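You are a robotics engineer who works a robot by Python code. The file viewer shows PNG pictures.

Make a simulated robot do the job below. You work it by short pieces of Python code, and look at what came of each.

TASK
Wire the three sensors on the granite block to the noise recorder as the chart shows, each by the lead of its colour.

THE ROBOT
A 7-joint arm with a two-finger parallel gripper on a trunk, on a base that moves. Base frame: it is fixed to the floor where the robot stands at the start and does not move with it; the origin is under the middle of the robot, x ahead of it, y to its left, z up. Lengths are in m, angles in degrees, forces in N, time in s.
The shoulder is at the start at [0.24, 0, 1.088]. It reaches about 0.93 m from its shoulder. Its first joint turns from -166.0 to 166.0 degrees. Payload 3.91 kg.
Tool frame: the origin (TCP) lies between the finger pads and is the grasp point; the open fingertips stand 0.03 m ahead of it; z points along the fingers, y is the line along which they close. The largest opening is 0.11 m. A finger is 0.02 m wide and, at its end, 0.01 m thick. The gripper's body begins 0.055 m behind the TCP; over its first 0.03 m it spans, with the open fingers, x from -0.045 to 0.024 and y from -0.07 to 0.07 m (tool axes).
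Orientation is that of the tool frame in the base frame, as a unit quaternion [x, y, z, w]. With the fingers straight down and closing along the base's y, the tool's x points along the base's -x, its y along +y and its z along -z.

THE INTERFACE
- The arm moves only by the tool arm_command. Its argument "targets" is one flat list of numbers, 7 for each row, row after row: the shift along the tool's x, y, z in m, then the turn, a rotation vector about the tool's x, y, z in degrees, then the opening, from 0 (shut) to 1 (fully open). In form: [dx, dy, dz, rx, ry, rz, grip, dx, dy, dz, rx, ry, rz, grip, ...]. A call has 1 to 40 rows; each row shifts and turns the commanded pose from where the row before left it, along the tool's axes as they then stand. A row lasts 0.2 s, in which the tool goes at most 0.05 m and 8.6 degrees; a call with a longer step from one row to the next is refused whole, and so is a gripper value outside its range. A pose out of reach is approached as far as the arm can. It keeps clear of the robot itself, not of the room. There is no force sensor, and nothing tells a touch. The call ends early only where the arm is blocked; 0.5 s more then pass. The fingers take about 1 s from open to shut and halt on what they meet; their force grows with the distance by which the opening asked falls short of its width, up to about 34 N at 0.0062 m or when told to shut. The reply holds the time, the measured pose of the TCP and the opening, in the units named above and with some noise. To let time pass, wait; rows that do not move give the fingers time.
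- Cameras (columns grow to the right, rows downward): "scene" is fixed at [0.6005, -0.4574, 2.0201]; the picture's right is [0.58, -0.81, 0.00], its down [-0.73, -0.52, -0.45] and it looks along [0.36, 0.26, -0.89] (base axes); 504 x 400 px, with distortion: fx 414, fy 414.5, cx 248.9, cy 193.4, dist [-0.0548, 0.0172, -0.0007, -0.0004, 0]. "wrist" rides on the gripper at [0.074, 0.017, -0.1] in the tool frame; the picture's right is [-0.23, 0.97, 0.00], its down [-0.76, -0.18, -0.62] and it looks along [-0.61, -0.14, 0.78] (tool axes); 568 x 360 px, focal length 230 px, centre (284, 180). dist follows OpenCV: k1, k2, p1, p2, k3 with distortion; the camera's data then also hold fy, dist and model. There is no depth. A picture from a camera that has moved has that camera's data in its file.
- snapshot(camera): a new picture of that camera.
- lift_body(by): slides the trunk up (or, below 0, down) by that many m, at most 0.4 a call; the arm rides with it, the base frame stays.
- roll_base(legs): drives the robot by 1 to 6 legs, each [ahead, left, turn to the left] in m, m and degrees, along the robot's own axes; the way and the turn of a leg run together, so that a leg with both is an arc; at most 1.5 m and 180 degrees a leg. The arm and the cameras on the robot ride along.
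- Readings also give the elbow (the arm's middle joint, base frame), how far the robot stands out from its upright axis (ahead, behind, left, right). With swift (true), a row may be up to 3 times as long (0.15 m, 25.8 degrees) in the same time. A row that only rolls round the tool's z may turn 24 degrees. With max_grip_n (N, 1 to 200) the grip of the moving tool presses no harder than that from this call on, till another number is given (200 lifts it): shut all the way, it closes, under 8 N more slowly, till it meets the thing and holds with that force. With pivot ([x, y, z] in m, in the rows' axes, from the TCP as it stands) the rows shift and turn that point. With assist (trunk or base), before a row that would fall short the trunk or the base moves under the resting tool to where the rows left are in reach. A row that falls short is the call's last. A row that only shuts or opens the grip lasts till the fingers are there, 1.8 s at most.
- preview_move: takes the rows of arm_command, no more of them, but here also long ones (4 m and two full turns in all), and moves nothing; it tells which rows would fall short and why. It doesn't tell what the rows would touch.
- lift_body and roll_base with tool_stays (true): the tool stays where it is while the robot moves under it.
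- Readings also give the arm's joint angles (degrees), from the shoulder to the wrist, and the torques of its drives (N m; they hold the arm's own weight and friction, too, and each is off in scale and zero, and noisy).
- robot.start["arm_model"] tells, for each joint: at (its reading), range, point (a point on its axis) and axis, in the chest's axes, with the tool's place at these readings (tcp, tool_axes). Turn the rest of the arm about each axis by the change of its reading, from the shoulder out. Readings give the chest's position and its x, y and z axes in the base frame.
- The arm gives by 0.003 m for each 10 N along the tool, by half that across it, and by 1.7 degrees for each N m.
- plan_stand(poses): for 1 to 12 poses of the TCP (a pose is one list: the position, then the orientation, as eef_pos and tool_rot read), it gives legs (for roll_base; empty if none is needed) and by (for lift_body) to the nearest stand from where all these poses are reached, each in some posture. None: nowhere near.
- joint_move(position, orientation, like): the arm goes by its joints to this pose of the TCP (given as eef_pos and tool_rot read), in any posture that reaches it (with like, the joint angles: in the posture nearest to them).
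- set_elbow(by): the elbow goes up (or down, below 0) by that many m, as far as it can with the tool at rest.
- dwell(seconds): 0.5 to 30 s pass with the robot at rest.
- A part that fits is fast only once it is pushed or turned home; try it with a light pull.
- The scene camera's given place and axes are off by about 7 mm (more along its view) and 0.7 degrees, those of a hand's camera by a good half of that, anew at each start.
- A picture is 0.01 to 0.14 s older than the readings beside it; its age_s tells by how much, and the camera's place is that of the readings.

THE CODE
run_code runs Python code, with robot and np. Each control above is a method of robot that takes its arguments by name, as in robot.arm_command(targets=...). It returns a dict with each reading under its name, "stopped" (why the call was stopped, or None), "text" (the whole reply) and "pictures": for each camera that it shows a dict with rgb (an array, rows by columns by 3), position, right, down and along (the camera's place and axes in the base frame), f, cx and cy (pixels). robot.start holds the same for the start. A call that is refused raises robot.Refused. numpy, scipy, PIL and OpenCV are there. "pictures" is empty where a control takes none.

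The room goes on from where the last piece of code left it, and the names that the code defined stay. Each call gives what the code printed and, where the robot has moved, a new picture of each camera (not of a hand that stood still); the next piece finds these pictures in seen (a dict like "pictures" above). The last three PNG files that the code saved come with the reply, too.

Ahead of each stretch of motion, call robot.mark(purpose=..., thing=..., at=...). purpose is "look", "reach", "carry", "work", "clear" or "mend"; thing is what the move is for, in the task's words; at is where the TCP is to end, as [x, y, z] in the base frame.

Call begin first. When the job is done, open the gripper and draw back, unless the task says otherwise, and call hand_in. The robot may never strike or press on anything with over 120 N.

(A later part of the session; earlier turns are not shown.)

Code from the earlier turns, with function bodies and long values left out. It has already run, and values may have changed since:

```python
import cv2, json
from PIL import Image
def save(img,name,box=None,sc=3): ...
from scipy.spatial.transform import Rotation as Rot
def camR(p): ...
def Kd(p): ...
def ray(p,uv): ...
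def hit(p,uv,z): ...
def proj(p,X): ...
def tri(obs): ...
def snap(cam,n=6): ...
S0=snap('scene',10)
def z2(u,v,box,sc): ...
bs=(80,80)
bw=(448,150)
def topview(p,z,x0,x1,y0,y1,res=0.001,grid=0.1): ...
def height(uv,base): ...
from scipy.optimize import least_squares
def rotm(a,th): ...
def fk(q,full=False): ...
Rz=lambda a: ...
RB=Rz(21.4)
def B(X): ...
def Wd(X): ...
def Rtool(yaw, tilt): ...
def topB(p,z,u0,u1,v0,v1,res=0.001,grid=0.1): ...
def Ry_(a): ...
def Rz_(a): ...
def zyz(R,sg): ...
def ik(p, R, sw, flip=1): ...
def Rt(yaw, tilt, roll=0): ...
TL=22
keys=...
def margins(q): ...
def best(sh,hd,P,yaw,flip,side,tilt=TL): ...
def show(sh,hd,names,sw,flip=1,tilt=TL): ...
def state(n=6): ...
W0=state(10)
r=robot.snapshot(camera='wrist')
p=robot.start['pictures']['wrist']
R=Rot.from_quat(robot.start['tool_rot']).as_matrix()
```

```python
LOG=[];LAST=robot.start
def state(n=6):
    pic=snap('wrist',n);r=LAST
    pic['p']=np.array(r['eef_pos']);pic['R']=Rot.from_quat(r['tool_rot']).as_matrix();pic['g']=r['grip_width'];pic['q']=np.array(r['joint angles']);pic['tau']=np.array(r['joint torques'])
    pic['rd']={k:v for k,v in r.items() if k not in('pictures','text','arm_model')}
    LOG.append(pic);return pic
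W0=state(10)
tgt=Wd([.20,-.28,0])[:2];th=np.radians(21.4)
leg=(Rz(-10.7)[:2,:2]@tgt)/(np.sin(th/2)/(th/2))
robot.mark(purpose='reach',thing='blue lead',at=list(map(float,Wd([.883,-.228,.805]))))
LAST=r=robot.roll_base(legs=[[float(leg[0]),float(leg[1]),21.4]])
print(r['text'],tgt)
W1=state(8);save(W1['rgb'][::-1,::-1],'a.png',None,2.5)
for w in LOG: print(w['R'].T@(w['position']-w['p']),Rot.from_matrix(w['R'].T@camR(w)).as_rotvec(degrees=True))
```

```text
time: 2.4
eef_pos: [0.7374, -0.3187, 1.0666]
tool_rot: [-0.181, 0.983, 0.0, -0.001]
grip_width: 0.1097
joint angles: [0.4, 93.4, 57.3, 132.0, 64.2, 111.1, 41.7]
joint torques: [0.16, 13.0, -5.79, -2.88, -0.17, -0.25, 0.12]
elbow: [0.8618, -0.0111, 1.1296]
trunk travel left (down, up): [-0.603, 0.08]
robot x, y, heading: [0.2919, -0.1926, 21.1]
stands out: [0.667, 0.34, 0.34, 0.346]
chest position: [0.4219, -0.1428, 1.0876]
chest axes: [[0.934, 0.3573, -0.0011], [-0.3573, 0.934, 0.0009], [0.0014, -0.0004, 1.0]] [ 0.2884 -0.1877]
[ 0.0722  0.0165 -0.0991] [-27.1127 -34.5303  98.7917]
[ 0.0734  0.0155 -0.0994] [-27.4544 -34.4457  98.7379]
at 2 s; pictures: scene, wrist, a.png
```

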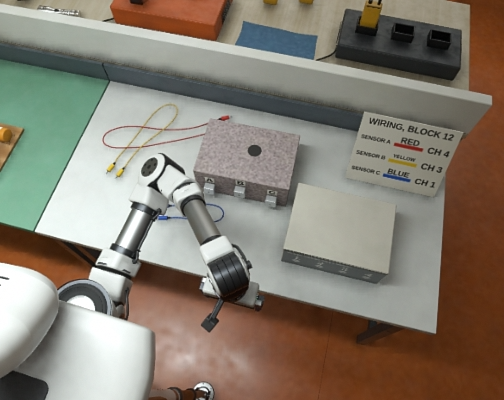

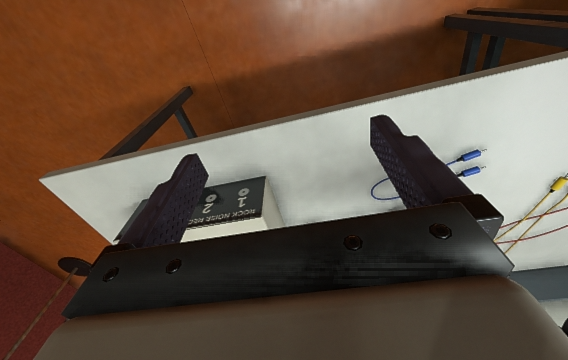

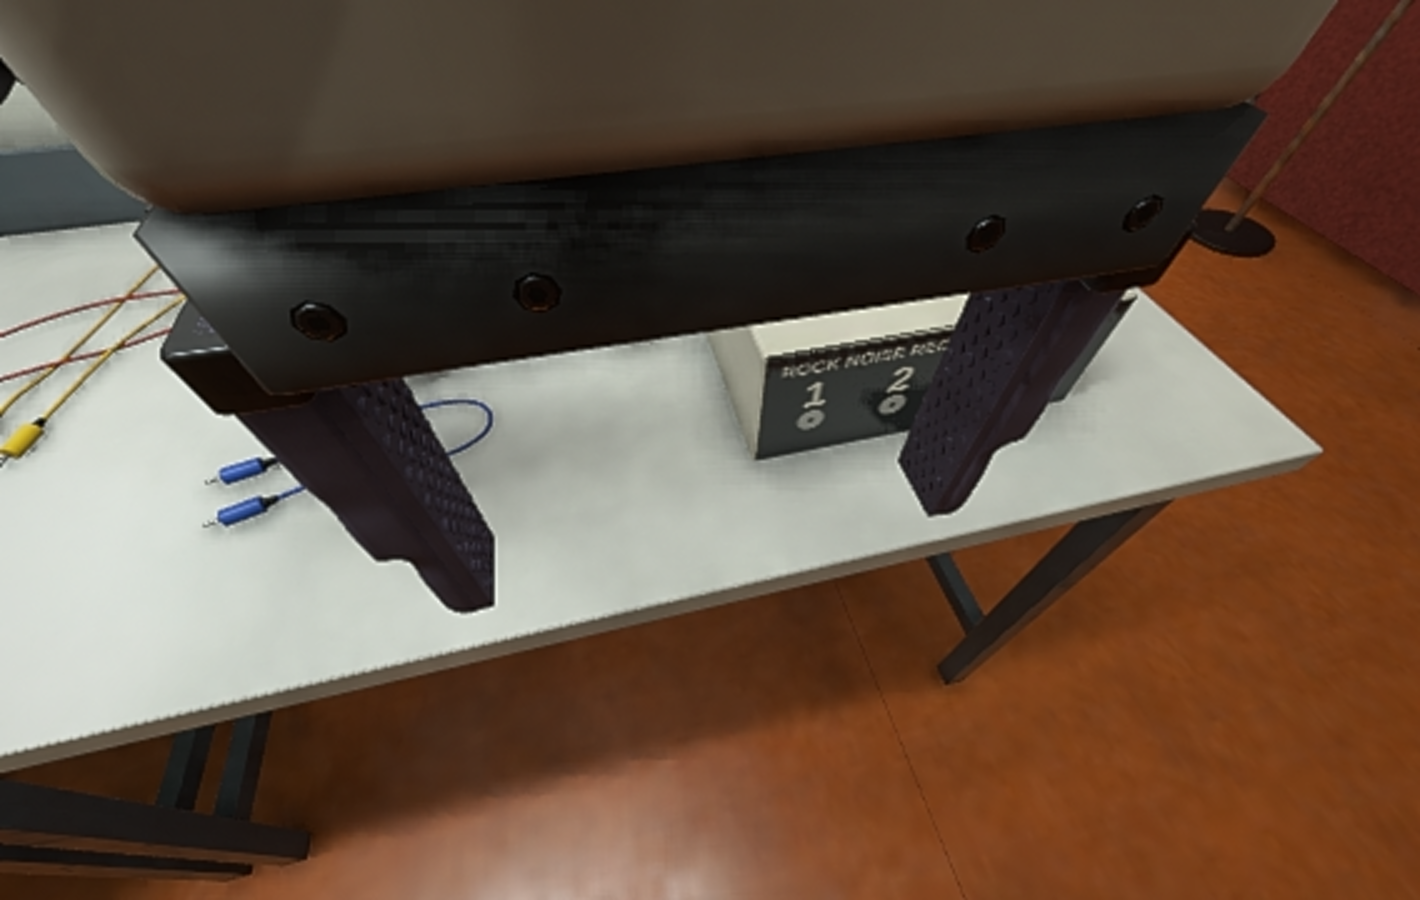

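```python
def crop(p,c,hw,hh,sc,name=None,gam=1.0,marks=None,grid=10):
    x0=int(round(c[0]))-hw;y0=int(round(c[1]))-hh
    im=cv2.copyMakeBorder(p['rgb'],400,400,400,400,cv2.BORDER_CONSTANT)[y0+400:y0+400+2*hh,x0+400:x0+400+2*hw]
    im=(255*(im/255.)**gam).astype(np.uint8)
    im=cv2.resize(im,None,fx=sc,fy=sc,interpolation=cv2.INTER_CUBIC)
    f=lambda u,v:(int(round((u-x0+.5)*sc-.5)),int(round((v-y0+.5)*sc-.5)))
    for u in range(-(-x0//grid)*grid,x0+2*hw,grid):
        a=f(u,0)[0];cv2.line(im,(a,0),(a,8),(255,0,255),1);cv2.putText(im,str(u),(a-12,20),0,.4,(255,0,255),1)
    for v in range(-(-y0//grid)*grid,y0+2*hh,grid):
        a=f(0,v)[1];cv2.line(im,(0,a),(8,a),(255,0,255),1);cv2.putText(im,str(v),(10,a+4),0,.4,(255,0,255),1)
    if marks is not None:
        for u,v in marks: cv2.circle(im,f(u,v),2,(0,255,0),-1)
    if name: Image.fromarray(im).save(name);print(name,'origin',x0,y0,'scale',sc)
    return im
crop(W1,(470,162),30,25,16,'a.png');crop(W1,(235,200),45,35,12,'b.png')
crop(seen['scene'],(225,290),50,50,9,'c.png',gam=.7)
```

```text
a.png origin 440 137 scale 16
b.png origin 190 165 scale 12
c.png origin 175 240 scale 9
at 2 s; pictures: a.png, b.png, c.png
```

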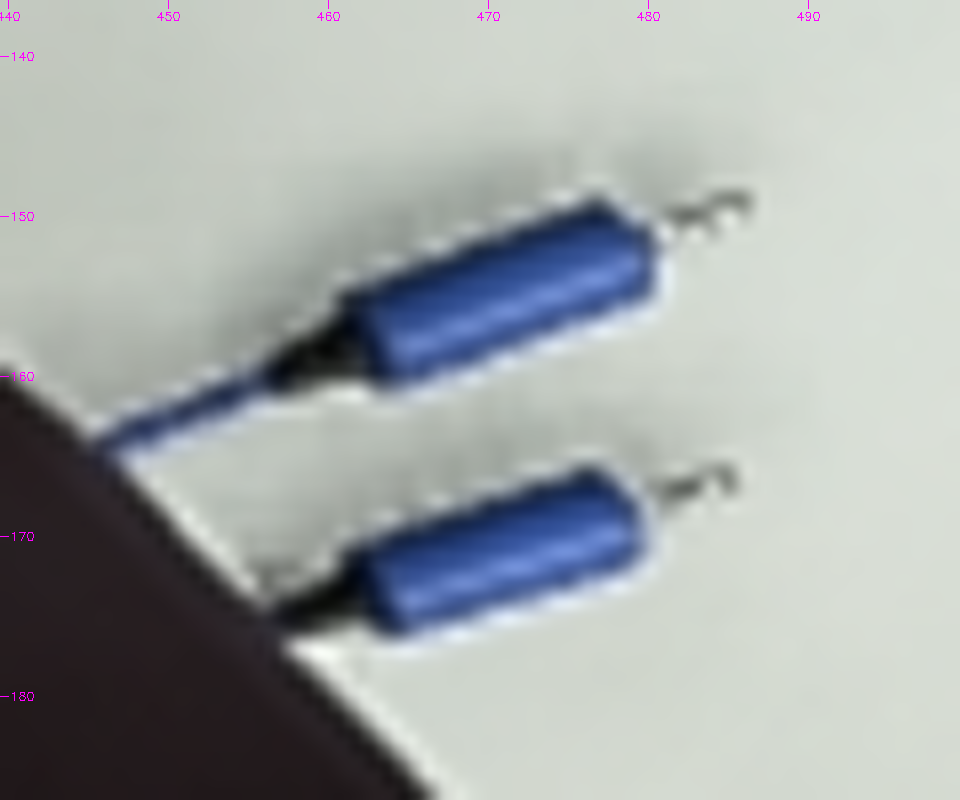

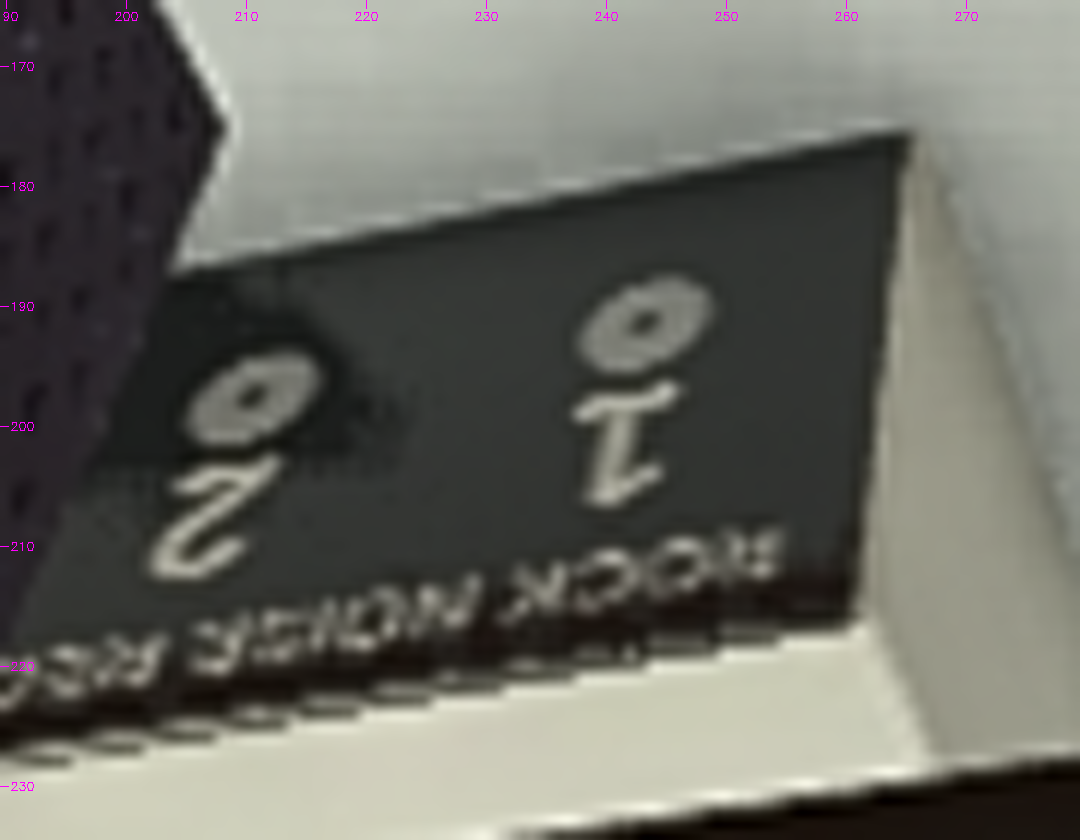

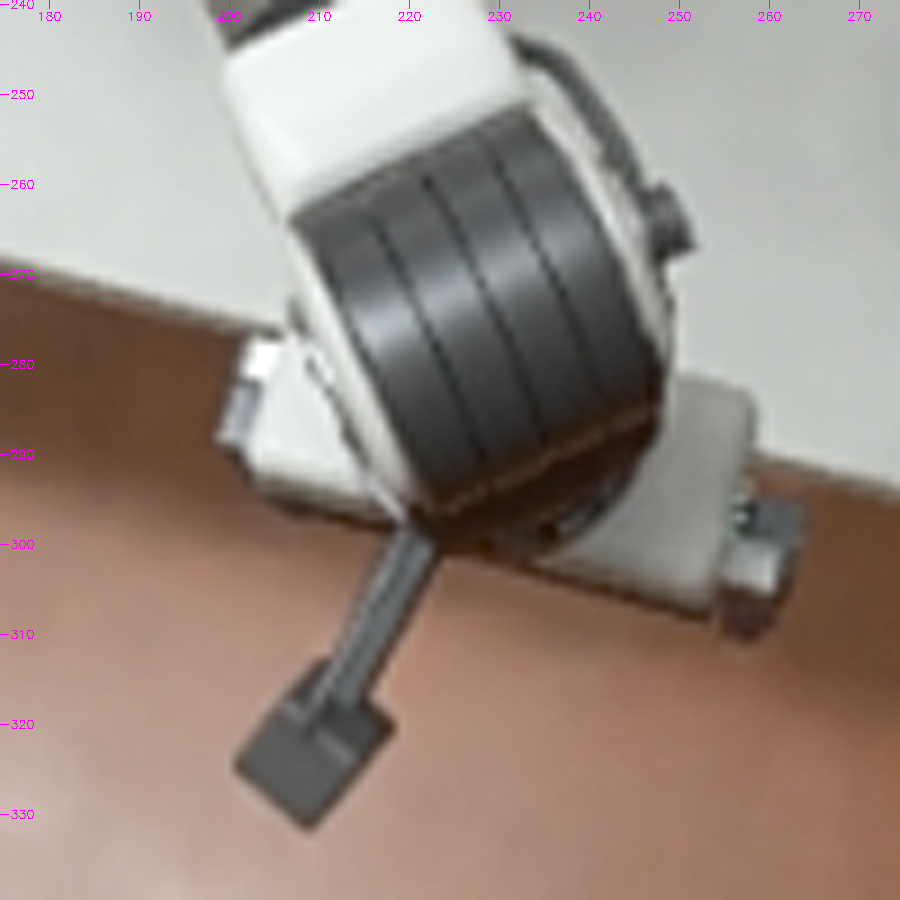

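```python
from scipy.interpolate import PchipInterpolator
from scipy.spatial.transform import Slerp
print(B(tri([(W1,(471,154.8)),(S0,z2(497,827,bs,6))])[0]),B(tri([(W1,(470.7,170.8)),(S0,z2(507,753,bs,6))])[0]))
print(B(tri([(W1,(265.3,175.2)),(S0,z2(845,782,(0,0),3))])[0]))
def chestfk(r):
    C=np.array(r['chest axes']).T;p,R=fk(np.array(r['joint angles']));return np.array(r['chest position'])+C@p,C@R
print(chestfk(LAST),W1['position'],W1['p'])
# commanded pose, in bench terms: [u,v,z,yaw,tilt,roll,grip(m)]
CMD=dict(p=(W1['p']+chestfk(LAST)[0])/2,R=Rz(21.0)@np.diag([-1.,1,-1]),g=0.11)
def ytr(R):
    M=RB.T@R@np.diag([-1.,1,-1]);a=Rot.from_matrix(M).as_euler('ZXY',degrees=True);return a[0],-a[2],a[1]
def cur(): return np.array([*B(CMD['p']),*ytr(CMD['R']),CMD['g']])
def plan(wps,v=0.04,w=7.5,ease=True,start=None):
    c=cur() if start is None else np.array(start,float);P=np.array([c]+[np.array(x,float) for x in wps])
    P[0,3]+=360*np.round((P[1,3]-P[0,3])/360) if abs(P[1,3]-P[0,3])>200 else 0
    d=np.maximum(np.linalg.norm(np.diff(P[:,:3],axis=0),axis=1)/v,np.linalg.norm(np.diff(P[:,3:6],axis=0),axis=1)/w);d=np.maximum(d,1e-3)
    t=np.r_[0,np.cumsum(d)];f=PchipInterpolator(t,P) if len(P)>2 else (lambda s:P[0]+np.outer(np.atleast_1d(s)/t[-1],P[1]-P[0]))
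    n=int(np.ceil(t[-1]))+(1 if ease and t[-1]>1.5 else 0)
    while True:
        wt=np.ones(n)
        if ease and n>=4: wt[0]=.55;wt[-1]=.45
        s=np.cumsum(wt)/wt.sum()*t[-1];Q=f(s);rows=[];p=CMD['p'].copy();R=CMD['R'].copy()
        for x in Q:
            p2=Wd(x[:3]);R2=Rt(*x[3:6]);rows.append([*(R.T@(p2-p)),*Rot.from_matrix(R.T@R2).as_rotvec(degrees=True),float(np.clip(x[6]/.11,0,1))]);p,R=p2,R2
        rows=np.array(rows)
        if np.linalg.norm(rows[:,:3],axis=1).max()<.0495 and np.linalg.norm(rows[:,3:6],axis=1).max()<8.5: break
        n+=1
    return rows,p,R,Q
def go(wps,v=0.04,w=7.5,ease=True,n=6,**kw):
    global LAST
    rows,p,R,Q=plan(wps,v,w,ease)
    pv=robot.preview_move(targets=[float(x) for x in rows.ravel()])['text']
    if pv!='every row is in reach': print('PREVIEW:',pv);raise RuntimeError('not in reach')
    LAST=r=robot.arm_command(targets=[float(x) for x in rows.ravel()],**kw)
    CMD.update(p=p,R=R,g=float(Q[-1,6]))
    s=state(n)
    print('rows',len(rows),'stopped',r['stopped'],'| at',B(s['p']),np.round(ytr(s['R']),1),'err mm',np.round(B(s['p']-p)*1e3,1),'g',s['g'],'\n  q',s['q'],'elbow',B(r['elbow']),'tau',s['tau'])
    return s
print(cur())
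W2=go([[.70,-.46,.955,28,10,0,.07]])
save(W2['rgb'][::-1,::-1],'a.png',None,2.5)
print(W2['rd'])
```

```text
[ 0.8462 -0.2283  0.752 ] [ 0.8904 -0.219   0.753 ]
[ 0.793  -0.6544  0.7614]
(array([ 0.7374, -0.3172,  1.0667]), array([[-0.9341, -0.3571, -0.0027],
       [-0.3571,  0.9341, -0.0002],
       [ 0.0025,  0.0008, -1.    ]])) [ 0.6635 -0.3303  1.1661] [ 0.7374 -0.3187  1.0666]
[ 0.5706 -0.5651  1.0667 -0.4    -0.      0.      0.11  ]
rows 7 stopped None | at [ 0.7003 -0.4611  0.9559] [27.7  9.8  0.2] err mm [ 0.3 -1.1  0.9] g 0.0699 
  q [-33.1  99.2  79.  141.1  82.3  96.9  43.2] elbow [ 0.7554 -0.1248  1.1498] tau [ 0.29 12.34 -6.58 -1.9   0.01  0.    0.07]
{'stopped': None, 'time': 4.2, 'eef_pos': [0.8203, -0.1738, 0.9559], 'tool_rot': [-0.414, 0.906, 0.037, 0.077], 'grip_width': 0.0699, 'joint angles': [-33.1, 99.2, 79.0, 141.1, 82.3, 96.9, 43.2], 'joint torques': [0.29, 12.34, -6.58, -1.9, 0.01, 0.0, 0.07], 'elbow': [0.7489, 0.1594, 1.1498], "joints allow a turn about the tool's z of": [130.0, -220.0], 'trunk travel left (down, up)': [-0.603, 0.08], 'robot x, y, heading': [0.2916, -0.1925, 21.1], 'stands out': [0.625, 0.34, 0.34, 0.34], 'chest position': [0.4194, -0.1432, 1.0869], 'chest axes': [[0.9341, 0.3569, -0.0001], [-0.3569, 0.9341, -0.0002], [0.0, 0.0002, 1.0]]}
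at 4 s; pictures: scene, wrist, a.png
```

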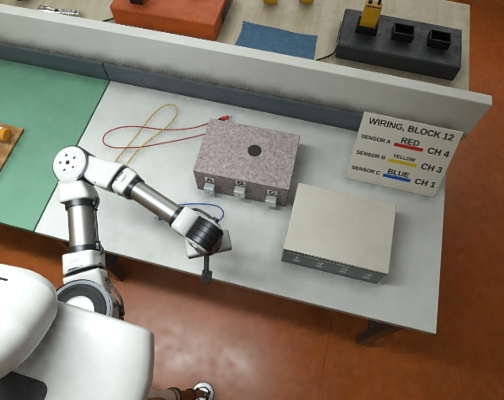

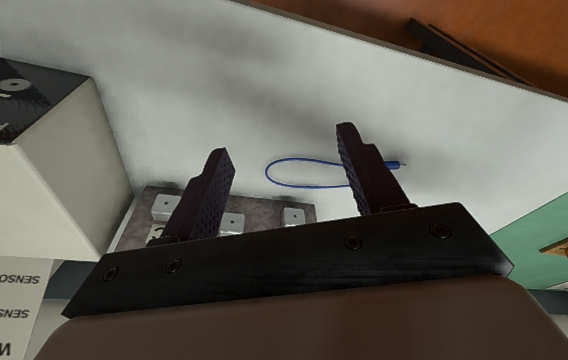

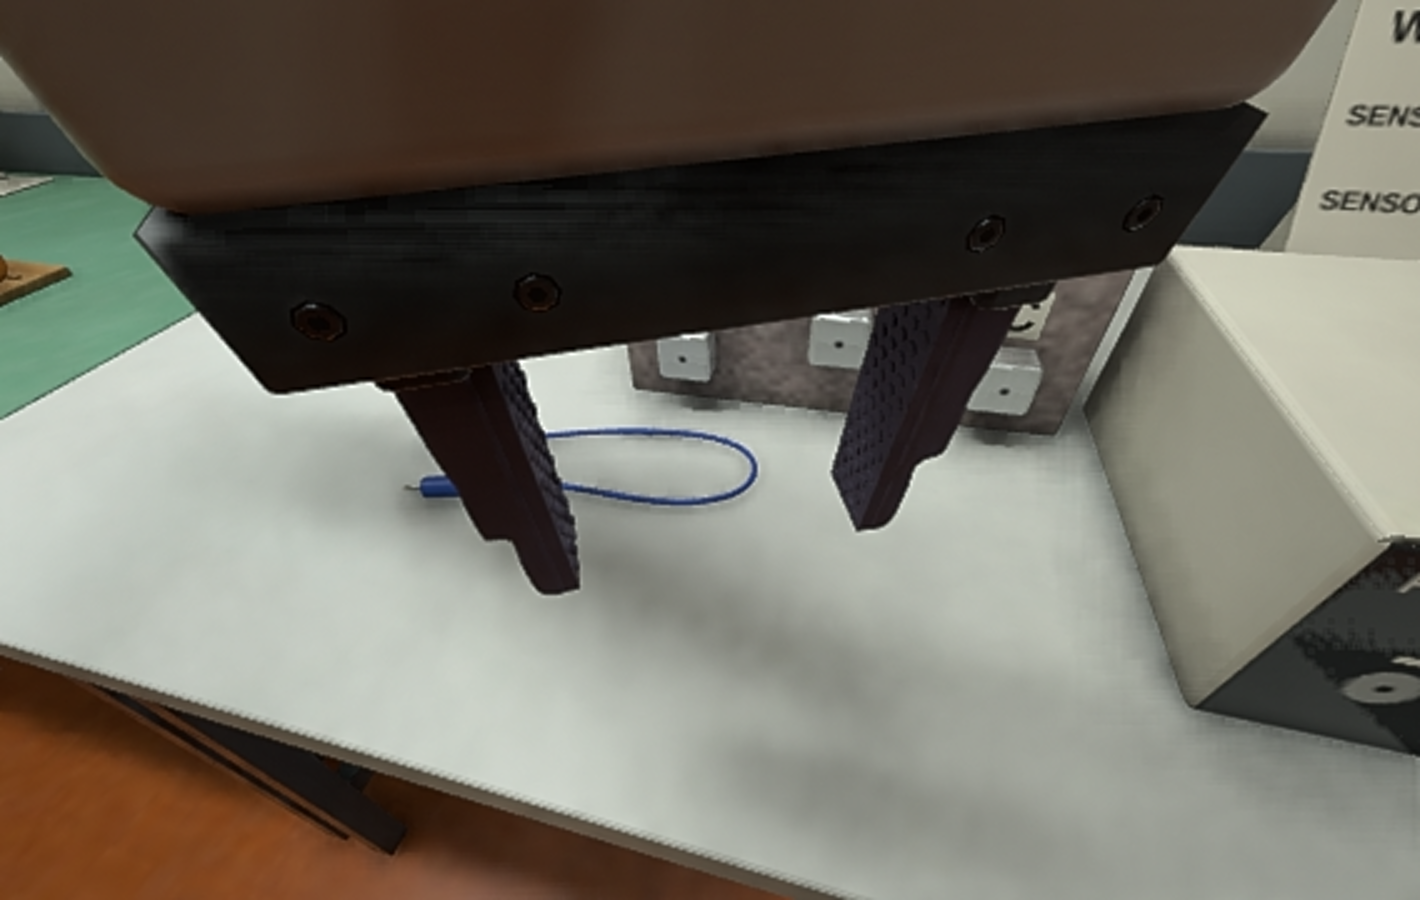

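```python
W3=go([[.865,-.262,.865,92,17,0,.044]])
save(W3['rgb'][::-1,::-1],'a.png',None,2.5)
crop(W2,(230,215),90,35,7,'b.png');crop(W2,(55,105),55,55,9,'c.png')
```

```text
rows 10 stopped None | at [ 0.8663 -0.2626  0.865 ] [92.1 16.7  0.2] err mm [ 1.3 -0.6  0. ] g 0.0485 
  q [-54.2  96.1  97.7 118.   94.8  95.7  23.9] elbow [ 0.6793 -0.0189  1.1204] tau [ 0.37 14.86 -7.36 -1.37 -0.06  0.12  0.12]
b.png origin 140 180 scale 7
c.png origin 0 50 scale 9
at 7 s; pictures: scene, wrist, a.png, b.png, c.png
```

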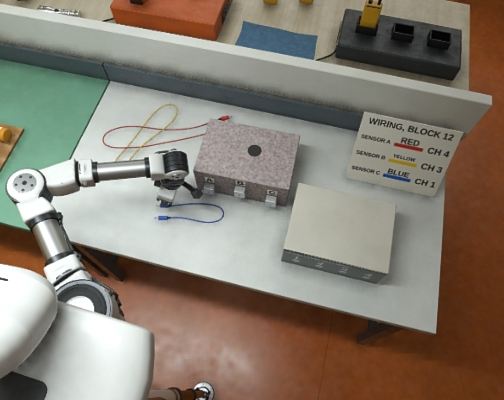

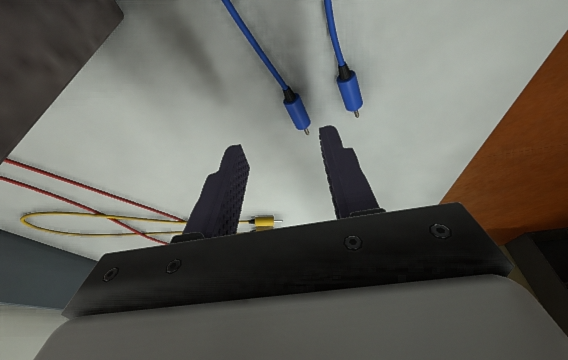

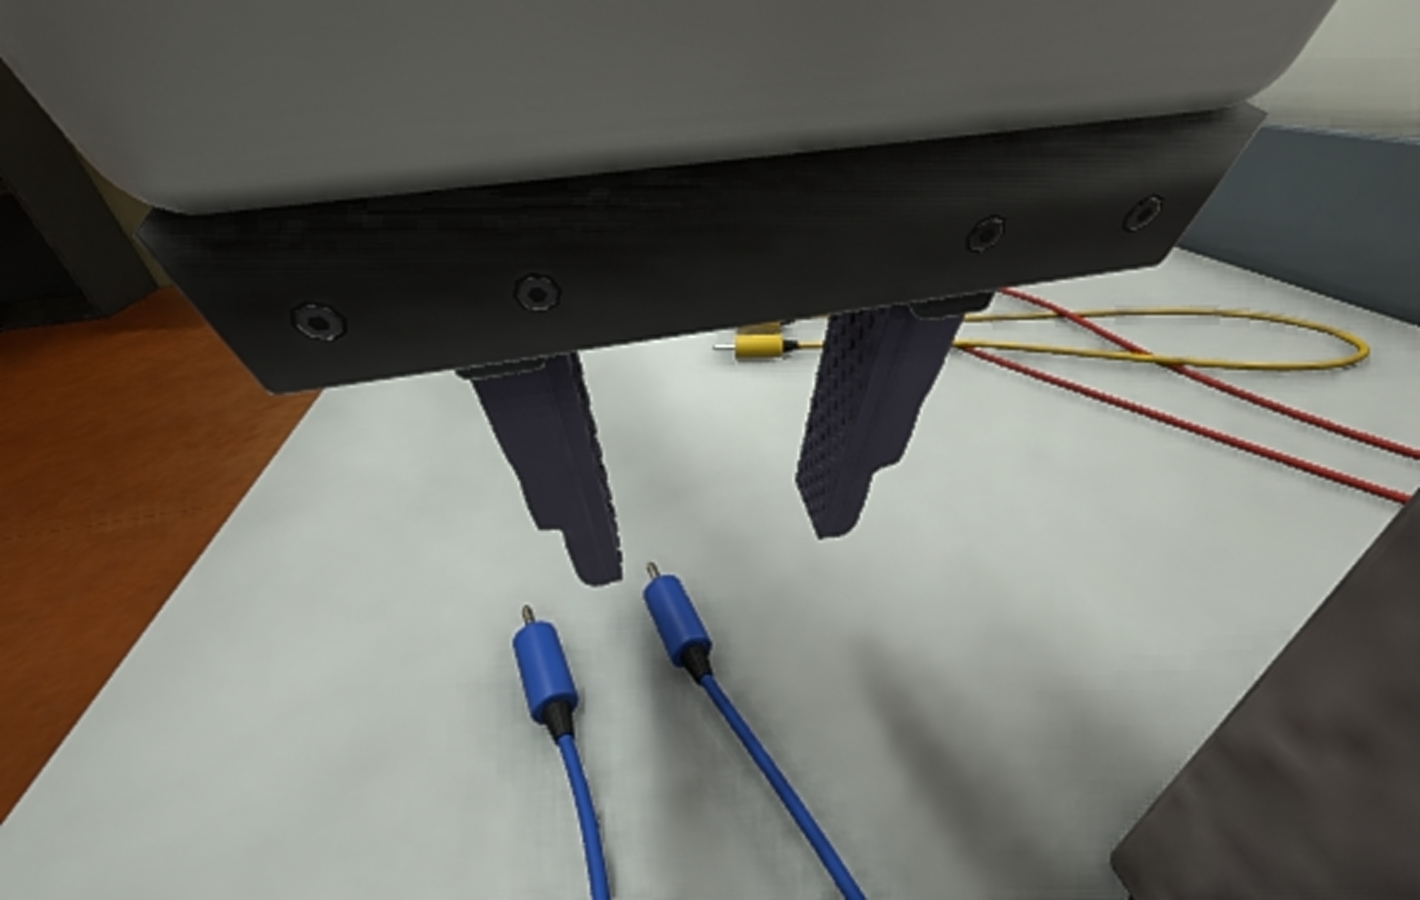

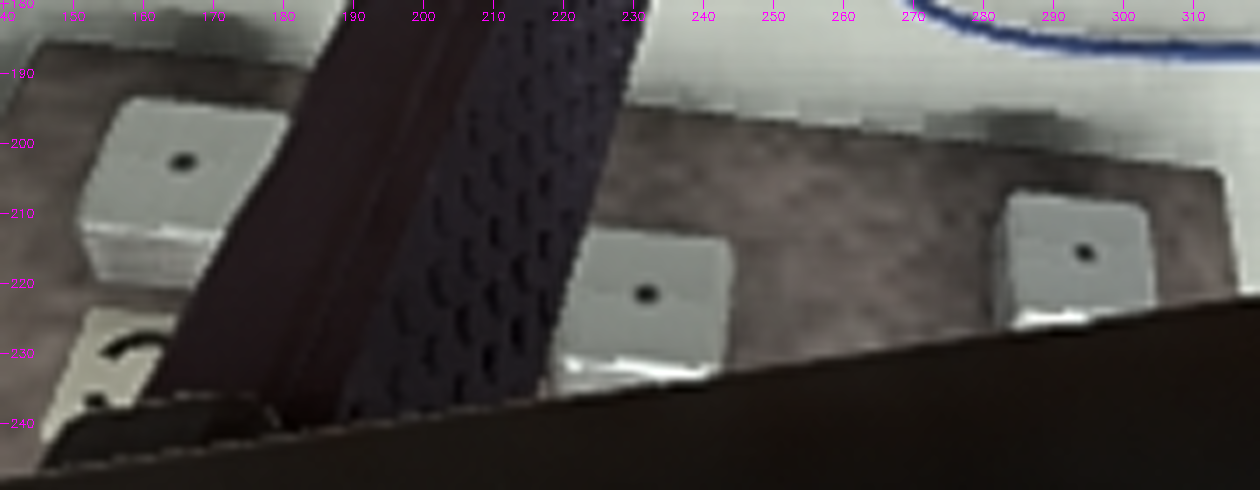

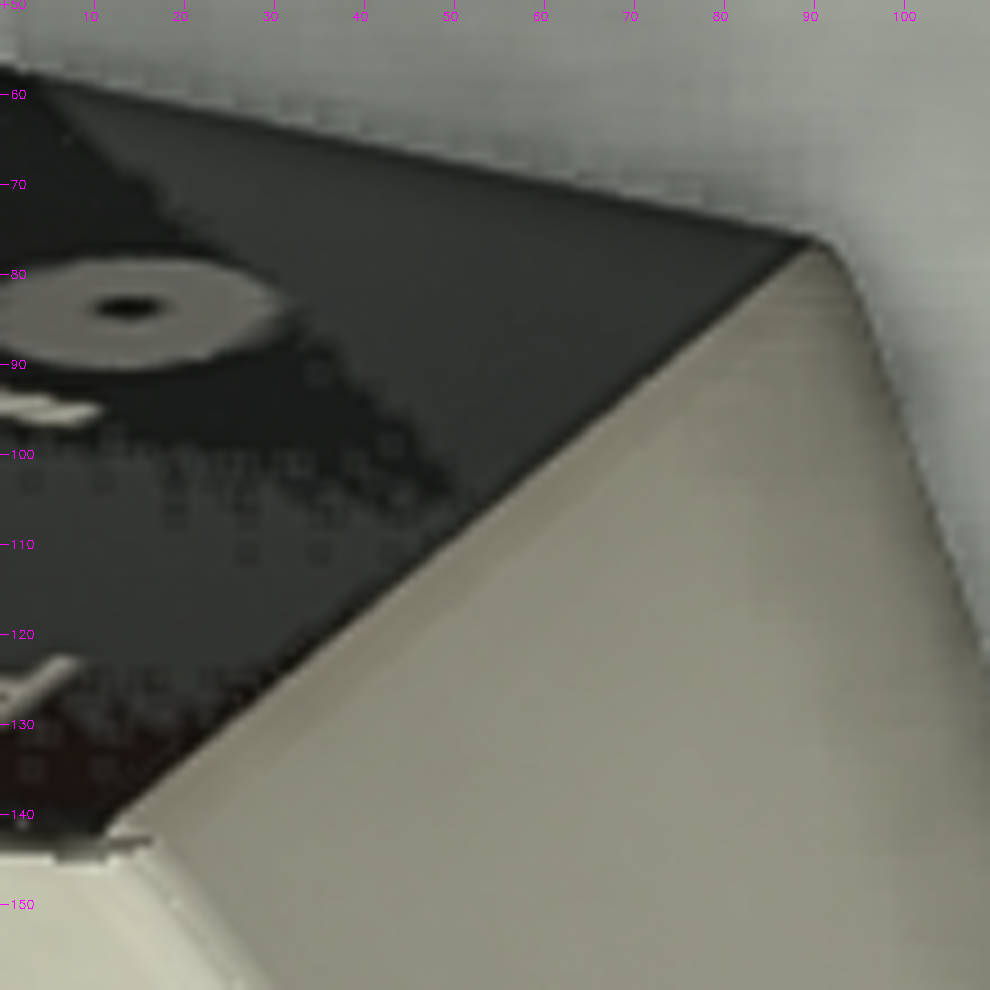

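```python
def mosaic(ims,nc,name):
    h=max(i.shape[0] for i in ims);w=max(i.shape[1] for i in ims)
    ims=[cv2.copyMakeBorder(i,0,h-i.shape[0]+4,0,w-i.shape[1]+4,cv2.BORDER_CONSTANT) for i in ims]
    while len(ims)%nc: ims.append(np.zeros_like(ims[0]))
    Image.fromarray(np.vstack([np.hstack(ims[i:i+nc]) for i in range(0,len(ims),nc)])).save(name)
mosaic([crop(w,c,20,20,11,gam=.6,grid=5) for w,c in[(W0,(195,167)),(W2,(222,162)),(W3,(238,157)),(W0,(380,132)),(W2,(345,136)),(W3,(327,140))]],3,'a.png')
crop(W3,(325,100),50,45,12,'b.png')
mosaic([crop(W0,c,15,15,12,gam=.6,grid=5) for c in[(111,274),(174,266),(353,243),(440,231)]]+[crop(W3,(265,222),25,15,8,grid=5),crop(W2,(396,165),15,15,12,grid=5),crop(W3,(120,18),15,15,12,grid=5,gam=.6),crop(W1,(556,186),15,15,12,grid=5)],4,'c.png')
```

```text
b.png origin 275 55 scale 12
at 7 s; pictures: a.png, b.png, c.png
```

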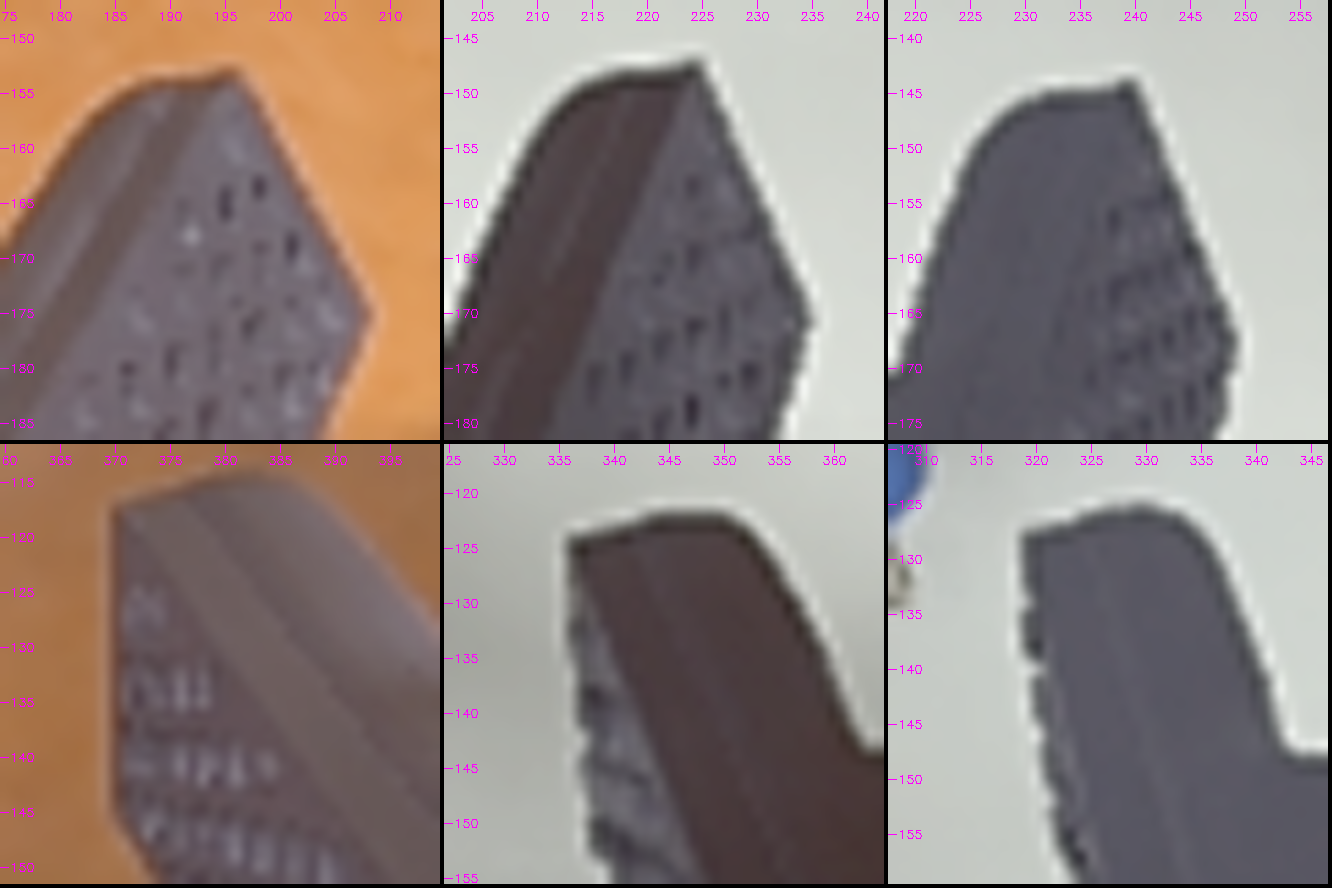

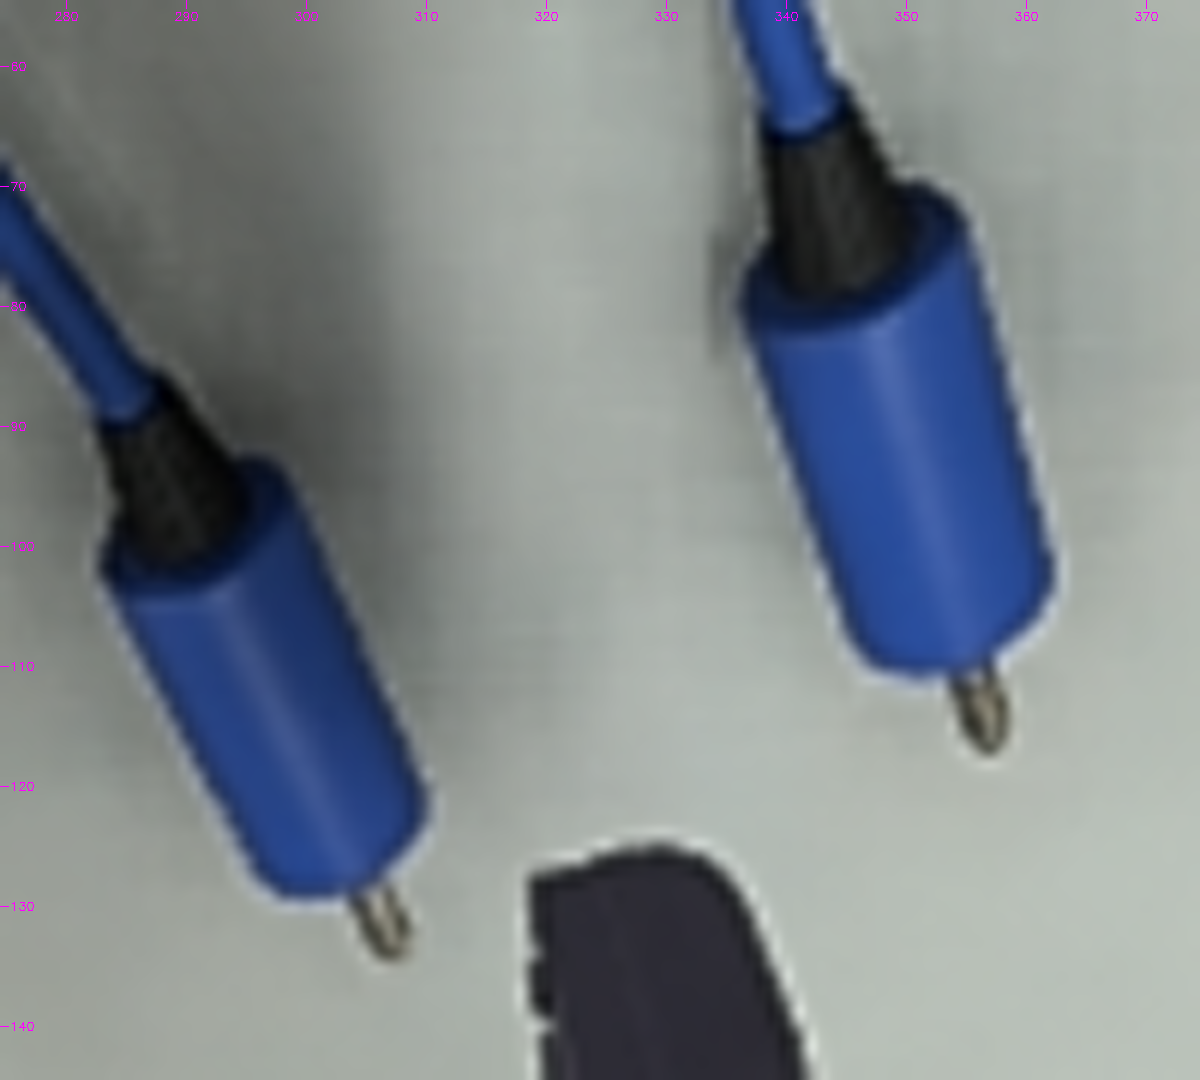

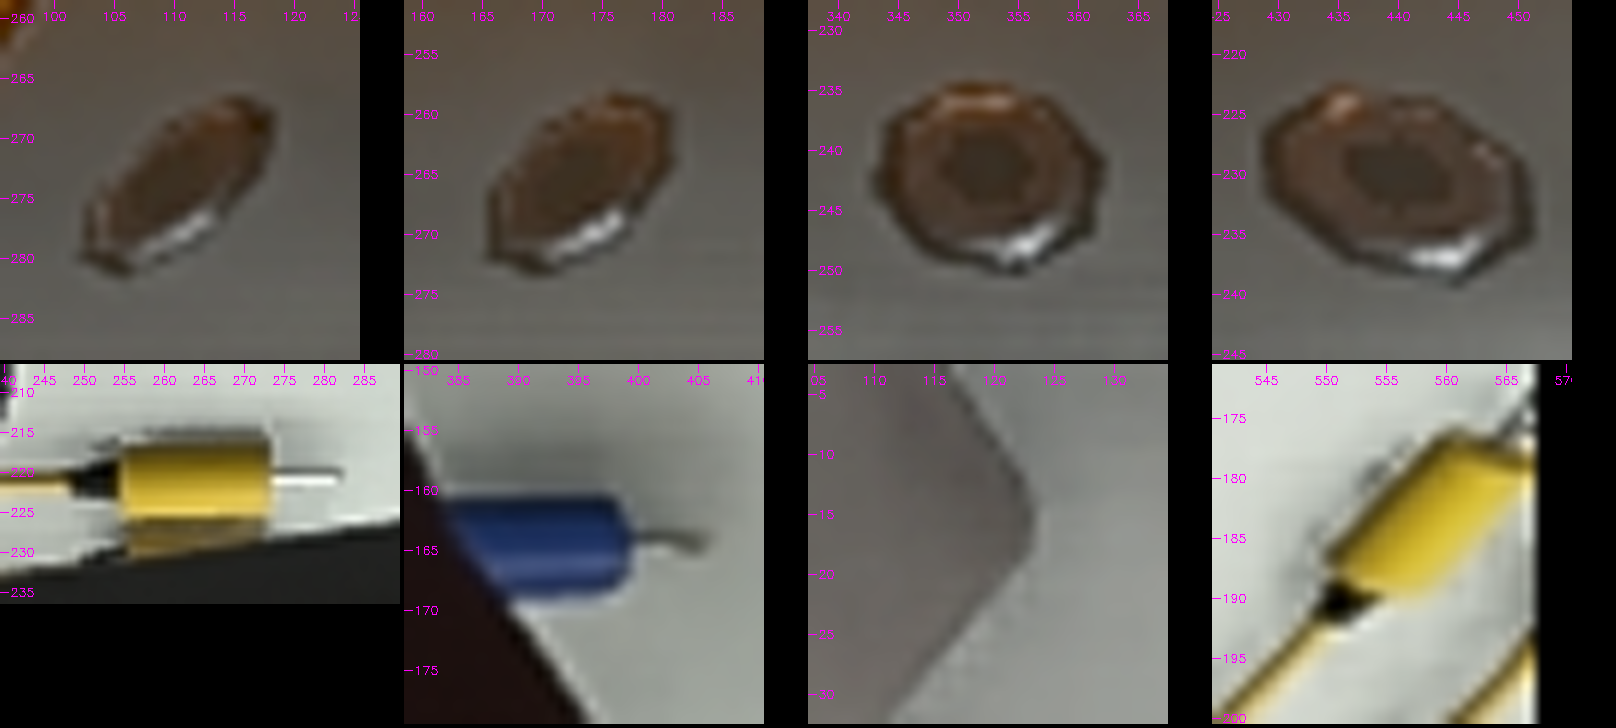

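```python
for w in LOG:
    pf,Rf=chestfk(w['rd'])
    print(w['R'].T@(w['position']-w['p']),Rot.from_matrix(w['R'].T@camR(w)).as_rotvec(degrees=True),'|',Rf.T@(w['position']-pf),Rot.from_matrix(Rf.T@camR(w)).as_rotvec(degrees=True))
def orth(R): U,_,V=np.linalg.svd(R);return U@V
def nominal():
    T=np.mean([w['R'].T@(w['position']-w['p']) for w in LOG],0);R=Rot.from_matrix([w['R'].T@orth(camR(w)) for w in LOG]).mean().as_matrix();return T,R
CT0,CR0=nominal();print(CT0,CR0)
def toolpose(w):
    R=orth(camR(w))@CR0.T;return w['position']-R@CT0,R
FING=[(0.11,[(196.2,152.4),(208.6,175.2),(369.3,117.0),(369.4,145.3)]),(0.07,[(224.8,146.7),(235.2,170.6),(335.6,123.9),None]),(None,[(239.7,143.5),(249.5,167.8),(318.6,127.6),None])]
SCR=[(110.4,273.9),(173.1,265.5),(352.4,241.5),(439.9,230.3)]
OBS={ # name: [(view,uv)]
'bn_tip':[(W1,(486.6,148.9)),(W2,(406.0,164.5)),(W3,(357.0,117.0))],
'bf_tip':[(W1,(485.9,166.0)),(W3,(307.6,134.3))],
'bn_rear':[(W1,(462.7,157.6)),(W3,(346.0,76.0))],
'bf_rear':[(W1,(463.0,173.3)),(W3,(290.8,98.2))],
'bn_boot':[(W1,(456.3,160.0)),(W3,(341.2,63.9))],
'bn_mid':[(W1,(471,154.8)),(S0,z2(497,827,bs,6)),(W3,(350.4,91.3))],
'bf_mid':[(W1,(470.7,170.8)),(S0,z2(507,753,bs,6)),(W3,(296.8,112.0))],
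'ch1':[(W1,(243.2,191.3)),(W2,(13.7,83.7))],
'rec_bl':[(W1,(265.6,175.2)),(W2,(90.3,76.0)),(S0,z2(127,1024,(260,90),6))],
'rec_tl':[(W1,(261.0,216.6)),(W2,(10.0,143.0)),(S0,z2(142,957,(260,90),6))],
'yr_mid':[(W3,(263.9,220.8)),(S0,z2(240,557,bs,6)),(W1,(558.6,183.6)),(W0,z2(717,545,bw,7))],
'yr_boot':[(W3,(248.2,221.4)),(S0,z2(266,524,bs,6)),(W1,(549.6,191.8))],
'sA':[(W2,(294.4,215.6)),(S0,z2(772,673,bs,6))],
'sB':[(W2,(231.8,221.5)),(S0,z2(955,691,bs,6))],
'sC':[(W2,(165.6,202.6)),(S0,z2(1141,747,bs,6))],
'blk_bl':[(W2,(314.0,204.0)),(S0,z2(709,652,bs,6))],
'blk_br':[(W2,(145.3,185.4)),(S0,z2(156,696,(260,90),6))],
}
SIG={'bn_mid':.7,'bf_mid':.7,'rec_tl':1.,'yr_mid':.8,'blk_bl':1,'blk_br':1,'sA':.5,'sB':.5,'sC':.5}
def pin(T,R,X,f=230.): 
    c=(np.array(X)-T)@R;return np.array([284+f*c[0]/c[2],180+f*c[1]/c[2]])+PP
PP=np.array([-.5,-.5])
def bundle(verbose=True,sp=.0004,sr=.1):
    global CT,CR,SC,PTS,FG
    names=list(OBS);views=[w for w in LOG if any(o[0] is w for n in names for o in OBS[n])]
    X0=np.concatenate([tri(OBS[n])[0] for n in names]);nv=len(views)
    def unpack(x):
        T=CT0+x[:3];R=CR0@Rot.from_rotvec(x[3:6]).as_matrix()
        S=dict(S0);S['position']=S0['position']+x[6:9];M=camR(S0)@Rot.from_rotvec(x[9:12]).as_matrix();S['right'],S['down'],S['along']=M.T
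        return T,R,S,x[12:21],x[21:21+6*nv].reshape(-1,6),x[21+6*nv:].reshape(-1,3)
    TP=[toolpose(w) for w in views]
    def res(x,rep=False):
        T,R,S,fg,dv,X=unpack(x);r=[x[:3]/.003,x[3:6]/.007,x[6:9]/.008,x[9:12]/.012,(dv[:,:3]/sp).ravel(),(dv[:,3:]/np.radians(sr)).ravel(),[fg[0]/.001,fg[1]/.0007,fg[2]/.0007,fg[3]/.0005]]
        cams=[]
        for (p,Q),d in zip(TP,dv):
            Q=Q@Rot.from_rotvec(d[3:]).as_matrix();cams.append((p+d[:3]+Q@T,Q@R))
        for g,c in FING:
            g=(fg[4]+.044) if g is None else g+fg[3]
            for (sx,sy),uv in zip([(1,-1),(-1,-1),(1,1),(-1,1)],c):
                if uv is None: continue
                e=pin(T,R,[fg[1]+sx*(.01+fg[0]),sy*g/2,.03+fg[2]])-uv;r.append(e/.35)
                if rep: print('fing',round(g,4),np.round(e,2))
        for y,uv in zip([-.05-fg[5],-.025-fg[6],.025+fg[6],.05+fg[5]],SCR):
            e=pin(T,R,[.022+fg[7],y,-.05+fg[8]])-uv;r.append(e/.35)
            if rep: print('screw',np.round(e,2))
        for n,P in zip(names,X):
            es=[]
            for w,uv in OBS[n]:
                if w.get('f')>300: e=proj(S,P)[0]-uv;r.append(e/max(.5,SIG.get(n,.4)))
                else:
                    i=[k for k,v in enumerate(views) if v is w][0];e=pin(*cams[i],P)-uv;r.append(e/SIG.get(n,.4))
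                es.append(np.round(e,1).tolist())
            if rep: print(n,B(P),es)
        return np.concatenate([np.ravel(a) for a in r])
    sol=least_squares(res,np.r_[np.zeros(21+6*nv),X0],x_scale=1e-3,loss='soft_l1',f_scale=2)
    CT,CR,SC,FG,dv,X=unpack(sol.x);PTS=dict(zip(names,X))
    for w,(p,Q),d in zip(views,TP,dv): w['tp']=(p+d[:3],Q@Rot.from_rotvec(d[3:]).as_matrix())
    cov=np.linalg.pinv(sol.jac.T@sol.jac);sd=np.sqrt(np.diag(cov))
    if verbose: res(sol.x,True)
    print('mount',sol.x[:3]*1e3,np.degrees(sol.x[3:6]),'sd',sd[:3]*1e3,np.degrees(sd[3:6]));print('scene',sol.x[6:9]*1e3,np.degrees(sol.x[9:12]),'fg',FG*1e3,'cost',sol.cost)
    if verbose: print(np.round(np.c_[dv[:,:3]*1e3,np.degrees(dv[:,3:])],2))
    return dict(zip(names,sd[21+6*nv:].reshape(-1,3)*1e3))
sd=bundle();print(sd['bf_rear'],sd['ch1'])
PP=np.array([0,0.]);bundle(False);print(B(PTS['bf_rear']))
```

```text
[ 0.0722  0.0165 -0.0991] [-27.1127 -34.5303  98.7917] | [ 0.0714  0.0167 -0.099 ] [-27.2293 -34.4651  98.8336]
[ 0.0734  0.0155 -0.0994] [-27.4544 -34.4457  98.7379] | [ 0.074   0.0143 -0.0992] [-27.4528 -34.5094  98.7779]
[ 0.0739  0.0171 -0.0996] [-27.3962 -34.4871  98.7089] | [ 0.0733  0.0155 -0.0998] [-27.4147 -34.4872  98.8545]
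[ 0.0749  0.0176 -0.1004] [-27.5008 -34.5308  98.7115] | [ 0.0744  0.0161 -0.1005] [-27.4248 -34.5346  98.8307]
[ 0.0736  0.0167 -0.0996] [[-0.2269 -0.7622 -0.6063]
 [ 0.9739 -0.1774 -0.1414]
 [ 0.0002 -0.6226  0.7825]]
fing 0.1106 [0.02 0.09]
fing 0.1106 [0.01 0.28]
fing 0.1106 [ 0.22 -0.02]
fing 0.1106 [ 0.02 -0.07]
fing 0.0706 [ 0.08 -0.09]
fing 0.0706 [ 0.19 -0.16]
fing 0.0706 [-0.32  0.1 ]
fing 0.0503 [0.1  0.06]
fing 0.0503 [-0.2   0.02]
fing 0.0503 [-0.12 -0.16]
screw [-0.25 -0.12]
screw [ 0.2  -0.07]
screw [0.2  0.25]
screw [-0.16 -0.07]
bn_tip [ 0.8024 -0.2252  0.7868] [[0.2, 0.2], [-0.0, -0.1], [-0.0, -0.1]]
bf_tip [ 0.8456 -0.2145  0.786 ] [[0.0, 0.0], [-0.0, -0.0]]
bn_rear [ 0.8131 -0.2648  0.7862] [[-0.1, -0.0], [0.0, 0.0]]
bf_rear [ 0.8548 -0.2551  0.7857] [[-0.2, -0.1], [0.0, 0.1]]
bn_boot [ 0.8168 -0.2746  0.786 ] [[0.4, 0.0], [-0.0, -0.1]]
bn_mid [ 0.8093 -0.2515  0.7865] [[-0.3, -0.1], [-0.1, -0.1], [0.0, 0.1]]
bf_mid [ 0.8519 -0.2411  0.7856] [[-0.2, 0.1], [-0.3, -0.1], [0.0, 0.0]]
ch1 [ 0.7688 -0.6947  0.823 ] [[0.0, 0.1], [0.0, -0.1]]
rec_bl [ 0.7688 -0.6514  0.7827] [[-0.0, -0.1], [-0.0, 0.1], [-0.0, 0.0]]
rec_tl [ 0.7688 -0.6513  0.8974] [[0.4, -0.7], [-0.1, 0.1], [0.3, -0.4]]
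yr_mid [ 0.9272 -0.0546  0.7878] [[-0.0, 0.3], [-0.1, -0.1], [-0.2, -0.4], [0.0, 0.0]]
yr_boot [ 0.9494 -0.0621  0.7884] [[-0.1, 0.0], [0.1, 0.2], [0.1, -0.1]]
sA [ 0.9152 -0.3779  0.8303] [[0.1, 0.0], [0.1, 0.0]]
sB [ 0.9203 -0.4773  0.851 ] [[-0.0, -0.0], [-0.0, -0.0]]
sC [ 0.924  -0.5773  0.8286] [[0.0, 0.0], [0.0, 0.0]]
blk_bl [ 0.9398 -0.3278  0.7813] [[-0.2, 0.0], [-0.3, 0.0]]
blk_br [ 0.9541 -0.6263  0.7785] [[0.1, 0.1], [0.1, 0.1]]
mount [0.9673 1.9177 0.3785] [ 0.2599  0.0202 -0.3344] sd [0.7178 0.3299 0.9223] [0.1837 0.1046 0.0605]
scene [-1.5976 -1.6871 -1.1534] [-0.9399 -0.025  -0.399 ] fg [ -0.2995   0.247   -0.0853   0.5522   6.309   -4.9459  -0.3046   2.1213 -13.6401] cost 7.866653961391505
[[ 0.   -0.    0.   -0.   -0.    0.  ]
 [-0.05  0.07 -0.   -0.02  0.01 -0.03]
 [-0.01 -0.05 -0.03  0.02  0.02 -0.01]
 [ 0.06 -0.02  0.03  0.02 -0.01  0.  ]]
[0.5821 1.3253 2.087 ] [2.2772 1.2484 2.3883]
mount [1.0195 2.134  0.2647] [ 0.1457  0.0617 -0.3402] sd [0.7206 0.3321 0.9278] [0.1821 0.1051 0.0604]
scene [-1.8375 -2.7906  0.3345] [-0.919  -0.0381 -0.4326] fg [ -0.3023   0.3145  -0.1031   0.6038   6.3422  -4.5864  -0.1094   1.8282 -13.4978] cost 7.930385215804921
[ 0.8548 -0.2551  0.7856]
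at 7 s; pictures: none, as the robot has not moved
```

```python
PP=np.array([-.5,-.5]);bundle(False)
ZT=0.779;TL=16
def tcp(G,yaw,tilt=TL,dep=.0265,roll=0):
    return np.array(G,float)-dep*B(Rt(yaw,tilt,roll)[:,2])
def dirv(yaw): return np.array([np.cos(np.radians(yaw)),np.sin(np.radians(yaw)),0])
def cal(w):
    p,Q=w['tp'] if 'tp' in w else toolpose(w)
    c=dict(w);c['position']=p+Q@CT;c['right'],c['down'],c['along']=(Q@CR).T;c['cx']=284+PP[0];c['cy']=180+PP[1];return c
a,b=B(PTS['bf_rear']),B(PTS['bf_tip']);yaw=np.degrees(np.arctan2(*(b-a)[1::-1]));G=a+.0135*dirv(yaw);G[2]=.786
T=tcp(G,yaw);print(G,yaw,T)
robot.mark(purpose='reach',thing='blue lead',at=list(map(float,Wd(T))))
W4=go([[*(T+[0,0,.022]),yaw,TL,0,.034]],v=.03)
crop(W4,(290,115),90,80,6,'a.png',marks=proj(cal(W4),[PTS[k] for k in('bf_rear','bf_tip','bn_rear','bn_tip','bn_boot')]))
```

```text
mount [0.9673 1.9177 0.3785] [ 0.2599  0.0202 -0.3344] sd [0.7178 0.3299 0.9223] [0.1837 0.1046 0.0605]
scene [-1.5976 -1.6871 -1.1534] [-0.9399 -0.025  -0.399 ] fg [ -0.2995   0.247   -0.0853   0.5522   6.309   -4.9459  -0.3046   2.1213 -13.6401] cost 7.866653961391505
[ 0.8518 -0.2419  0.786 ] 102.7605041768153 [ 0.8534 -0.2491  0.8115]
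rows 2 stopped None | at [ 0.8506 -0.2483  0.8365] [102.5  16.1   0.1] err mm [-2.8  0.8  3. ] g 0.0336 
  q [-57.   93.8  99.9 118.7  95.6  94.9  15.3] elbow [ 0.6662 -0.007   1.1004] tau [-0.05 14.01 -7.36 -0.31  0.03 -0.07  0.2 ]
a.png origin 200 35 scale 6
at 8 s; pictures: scene, wrist, a.png
```

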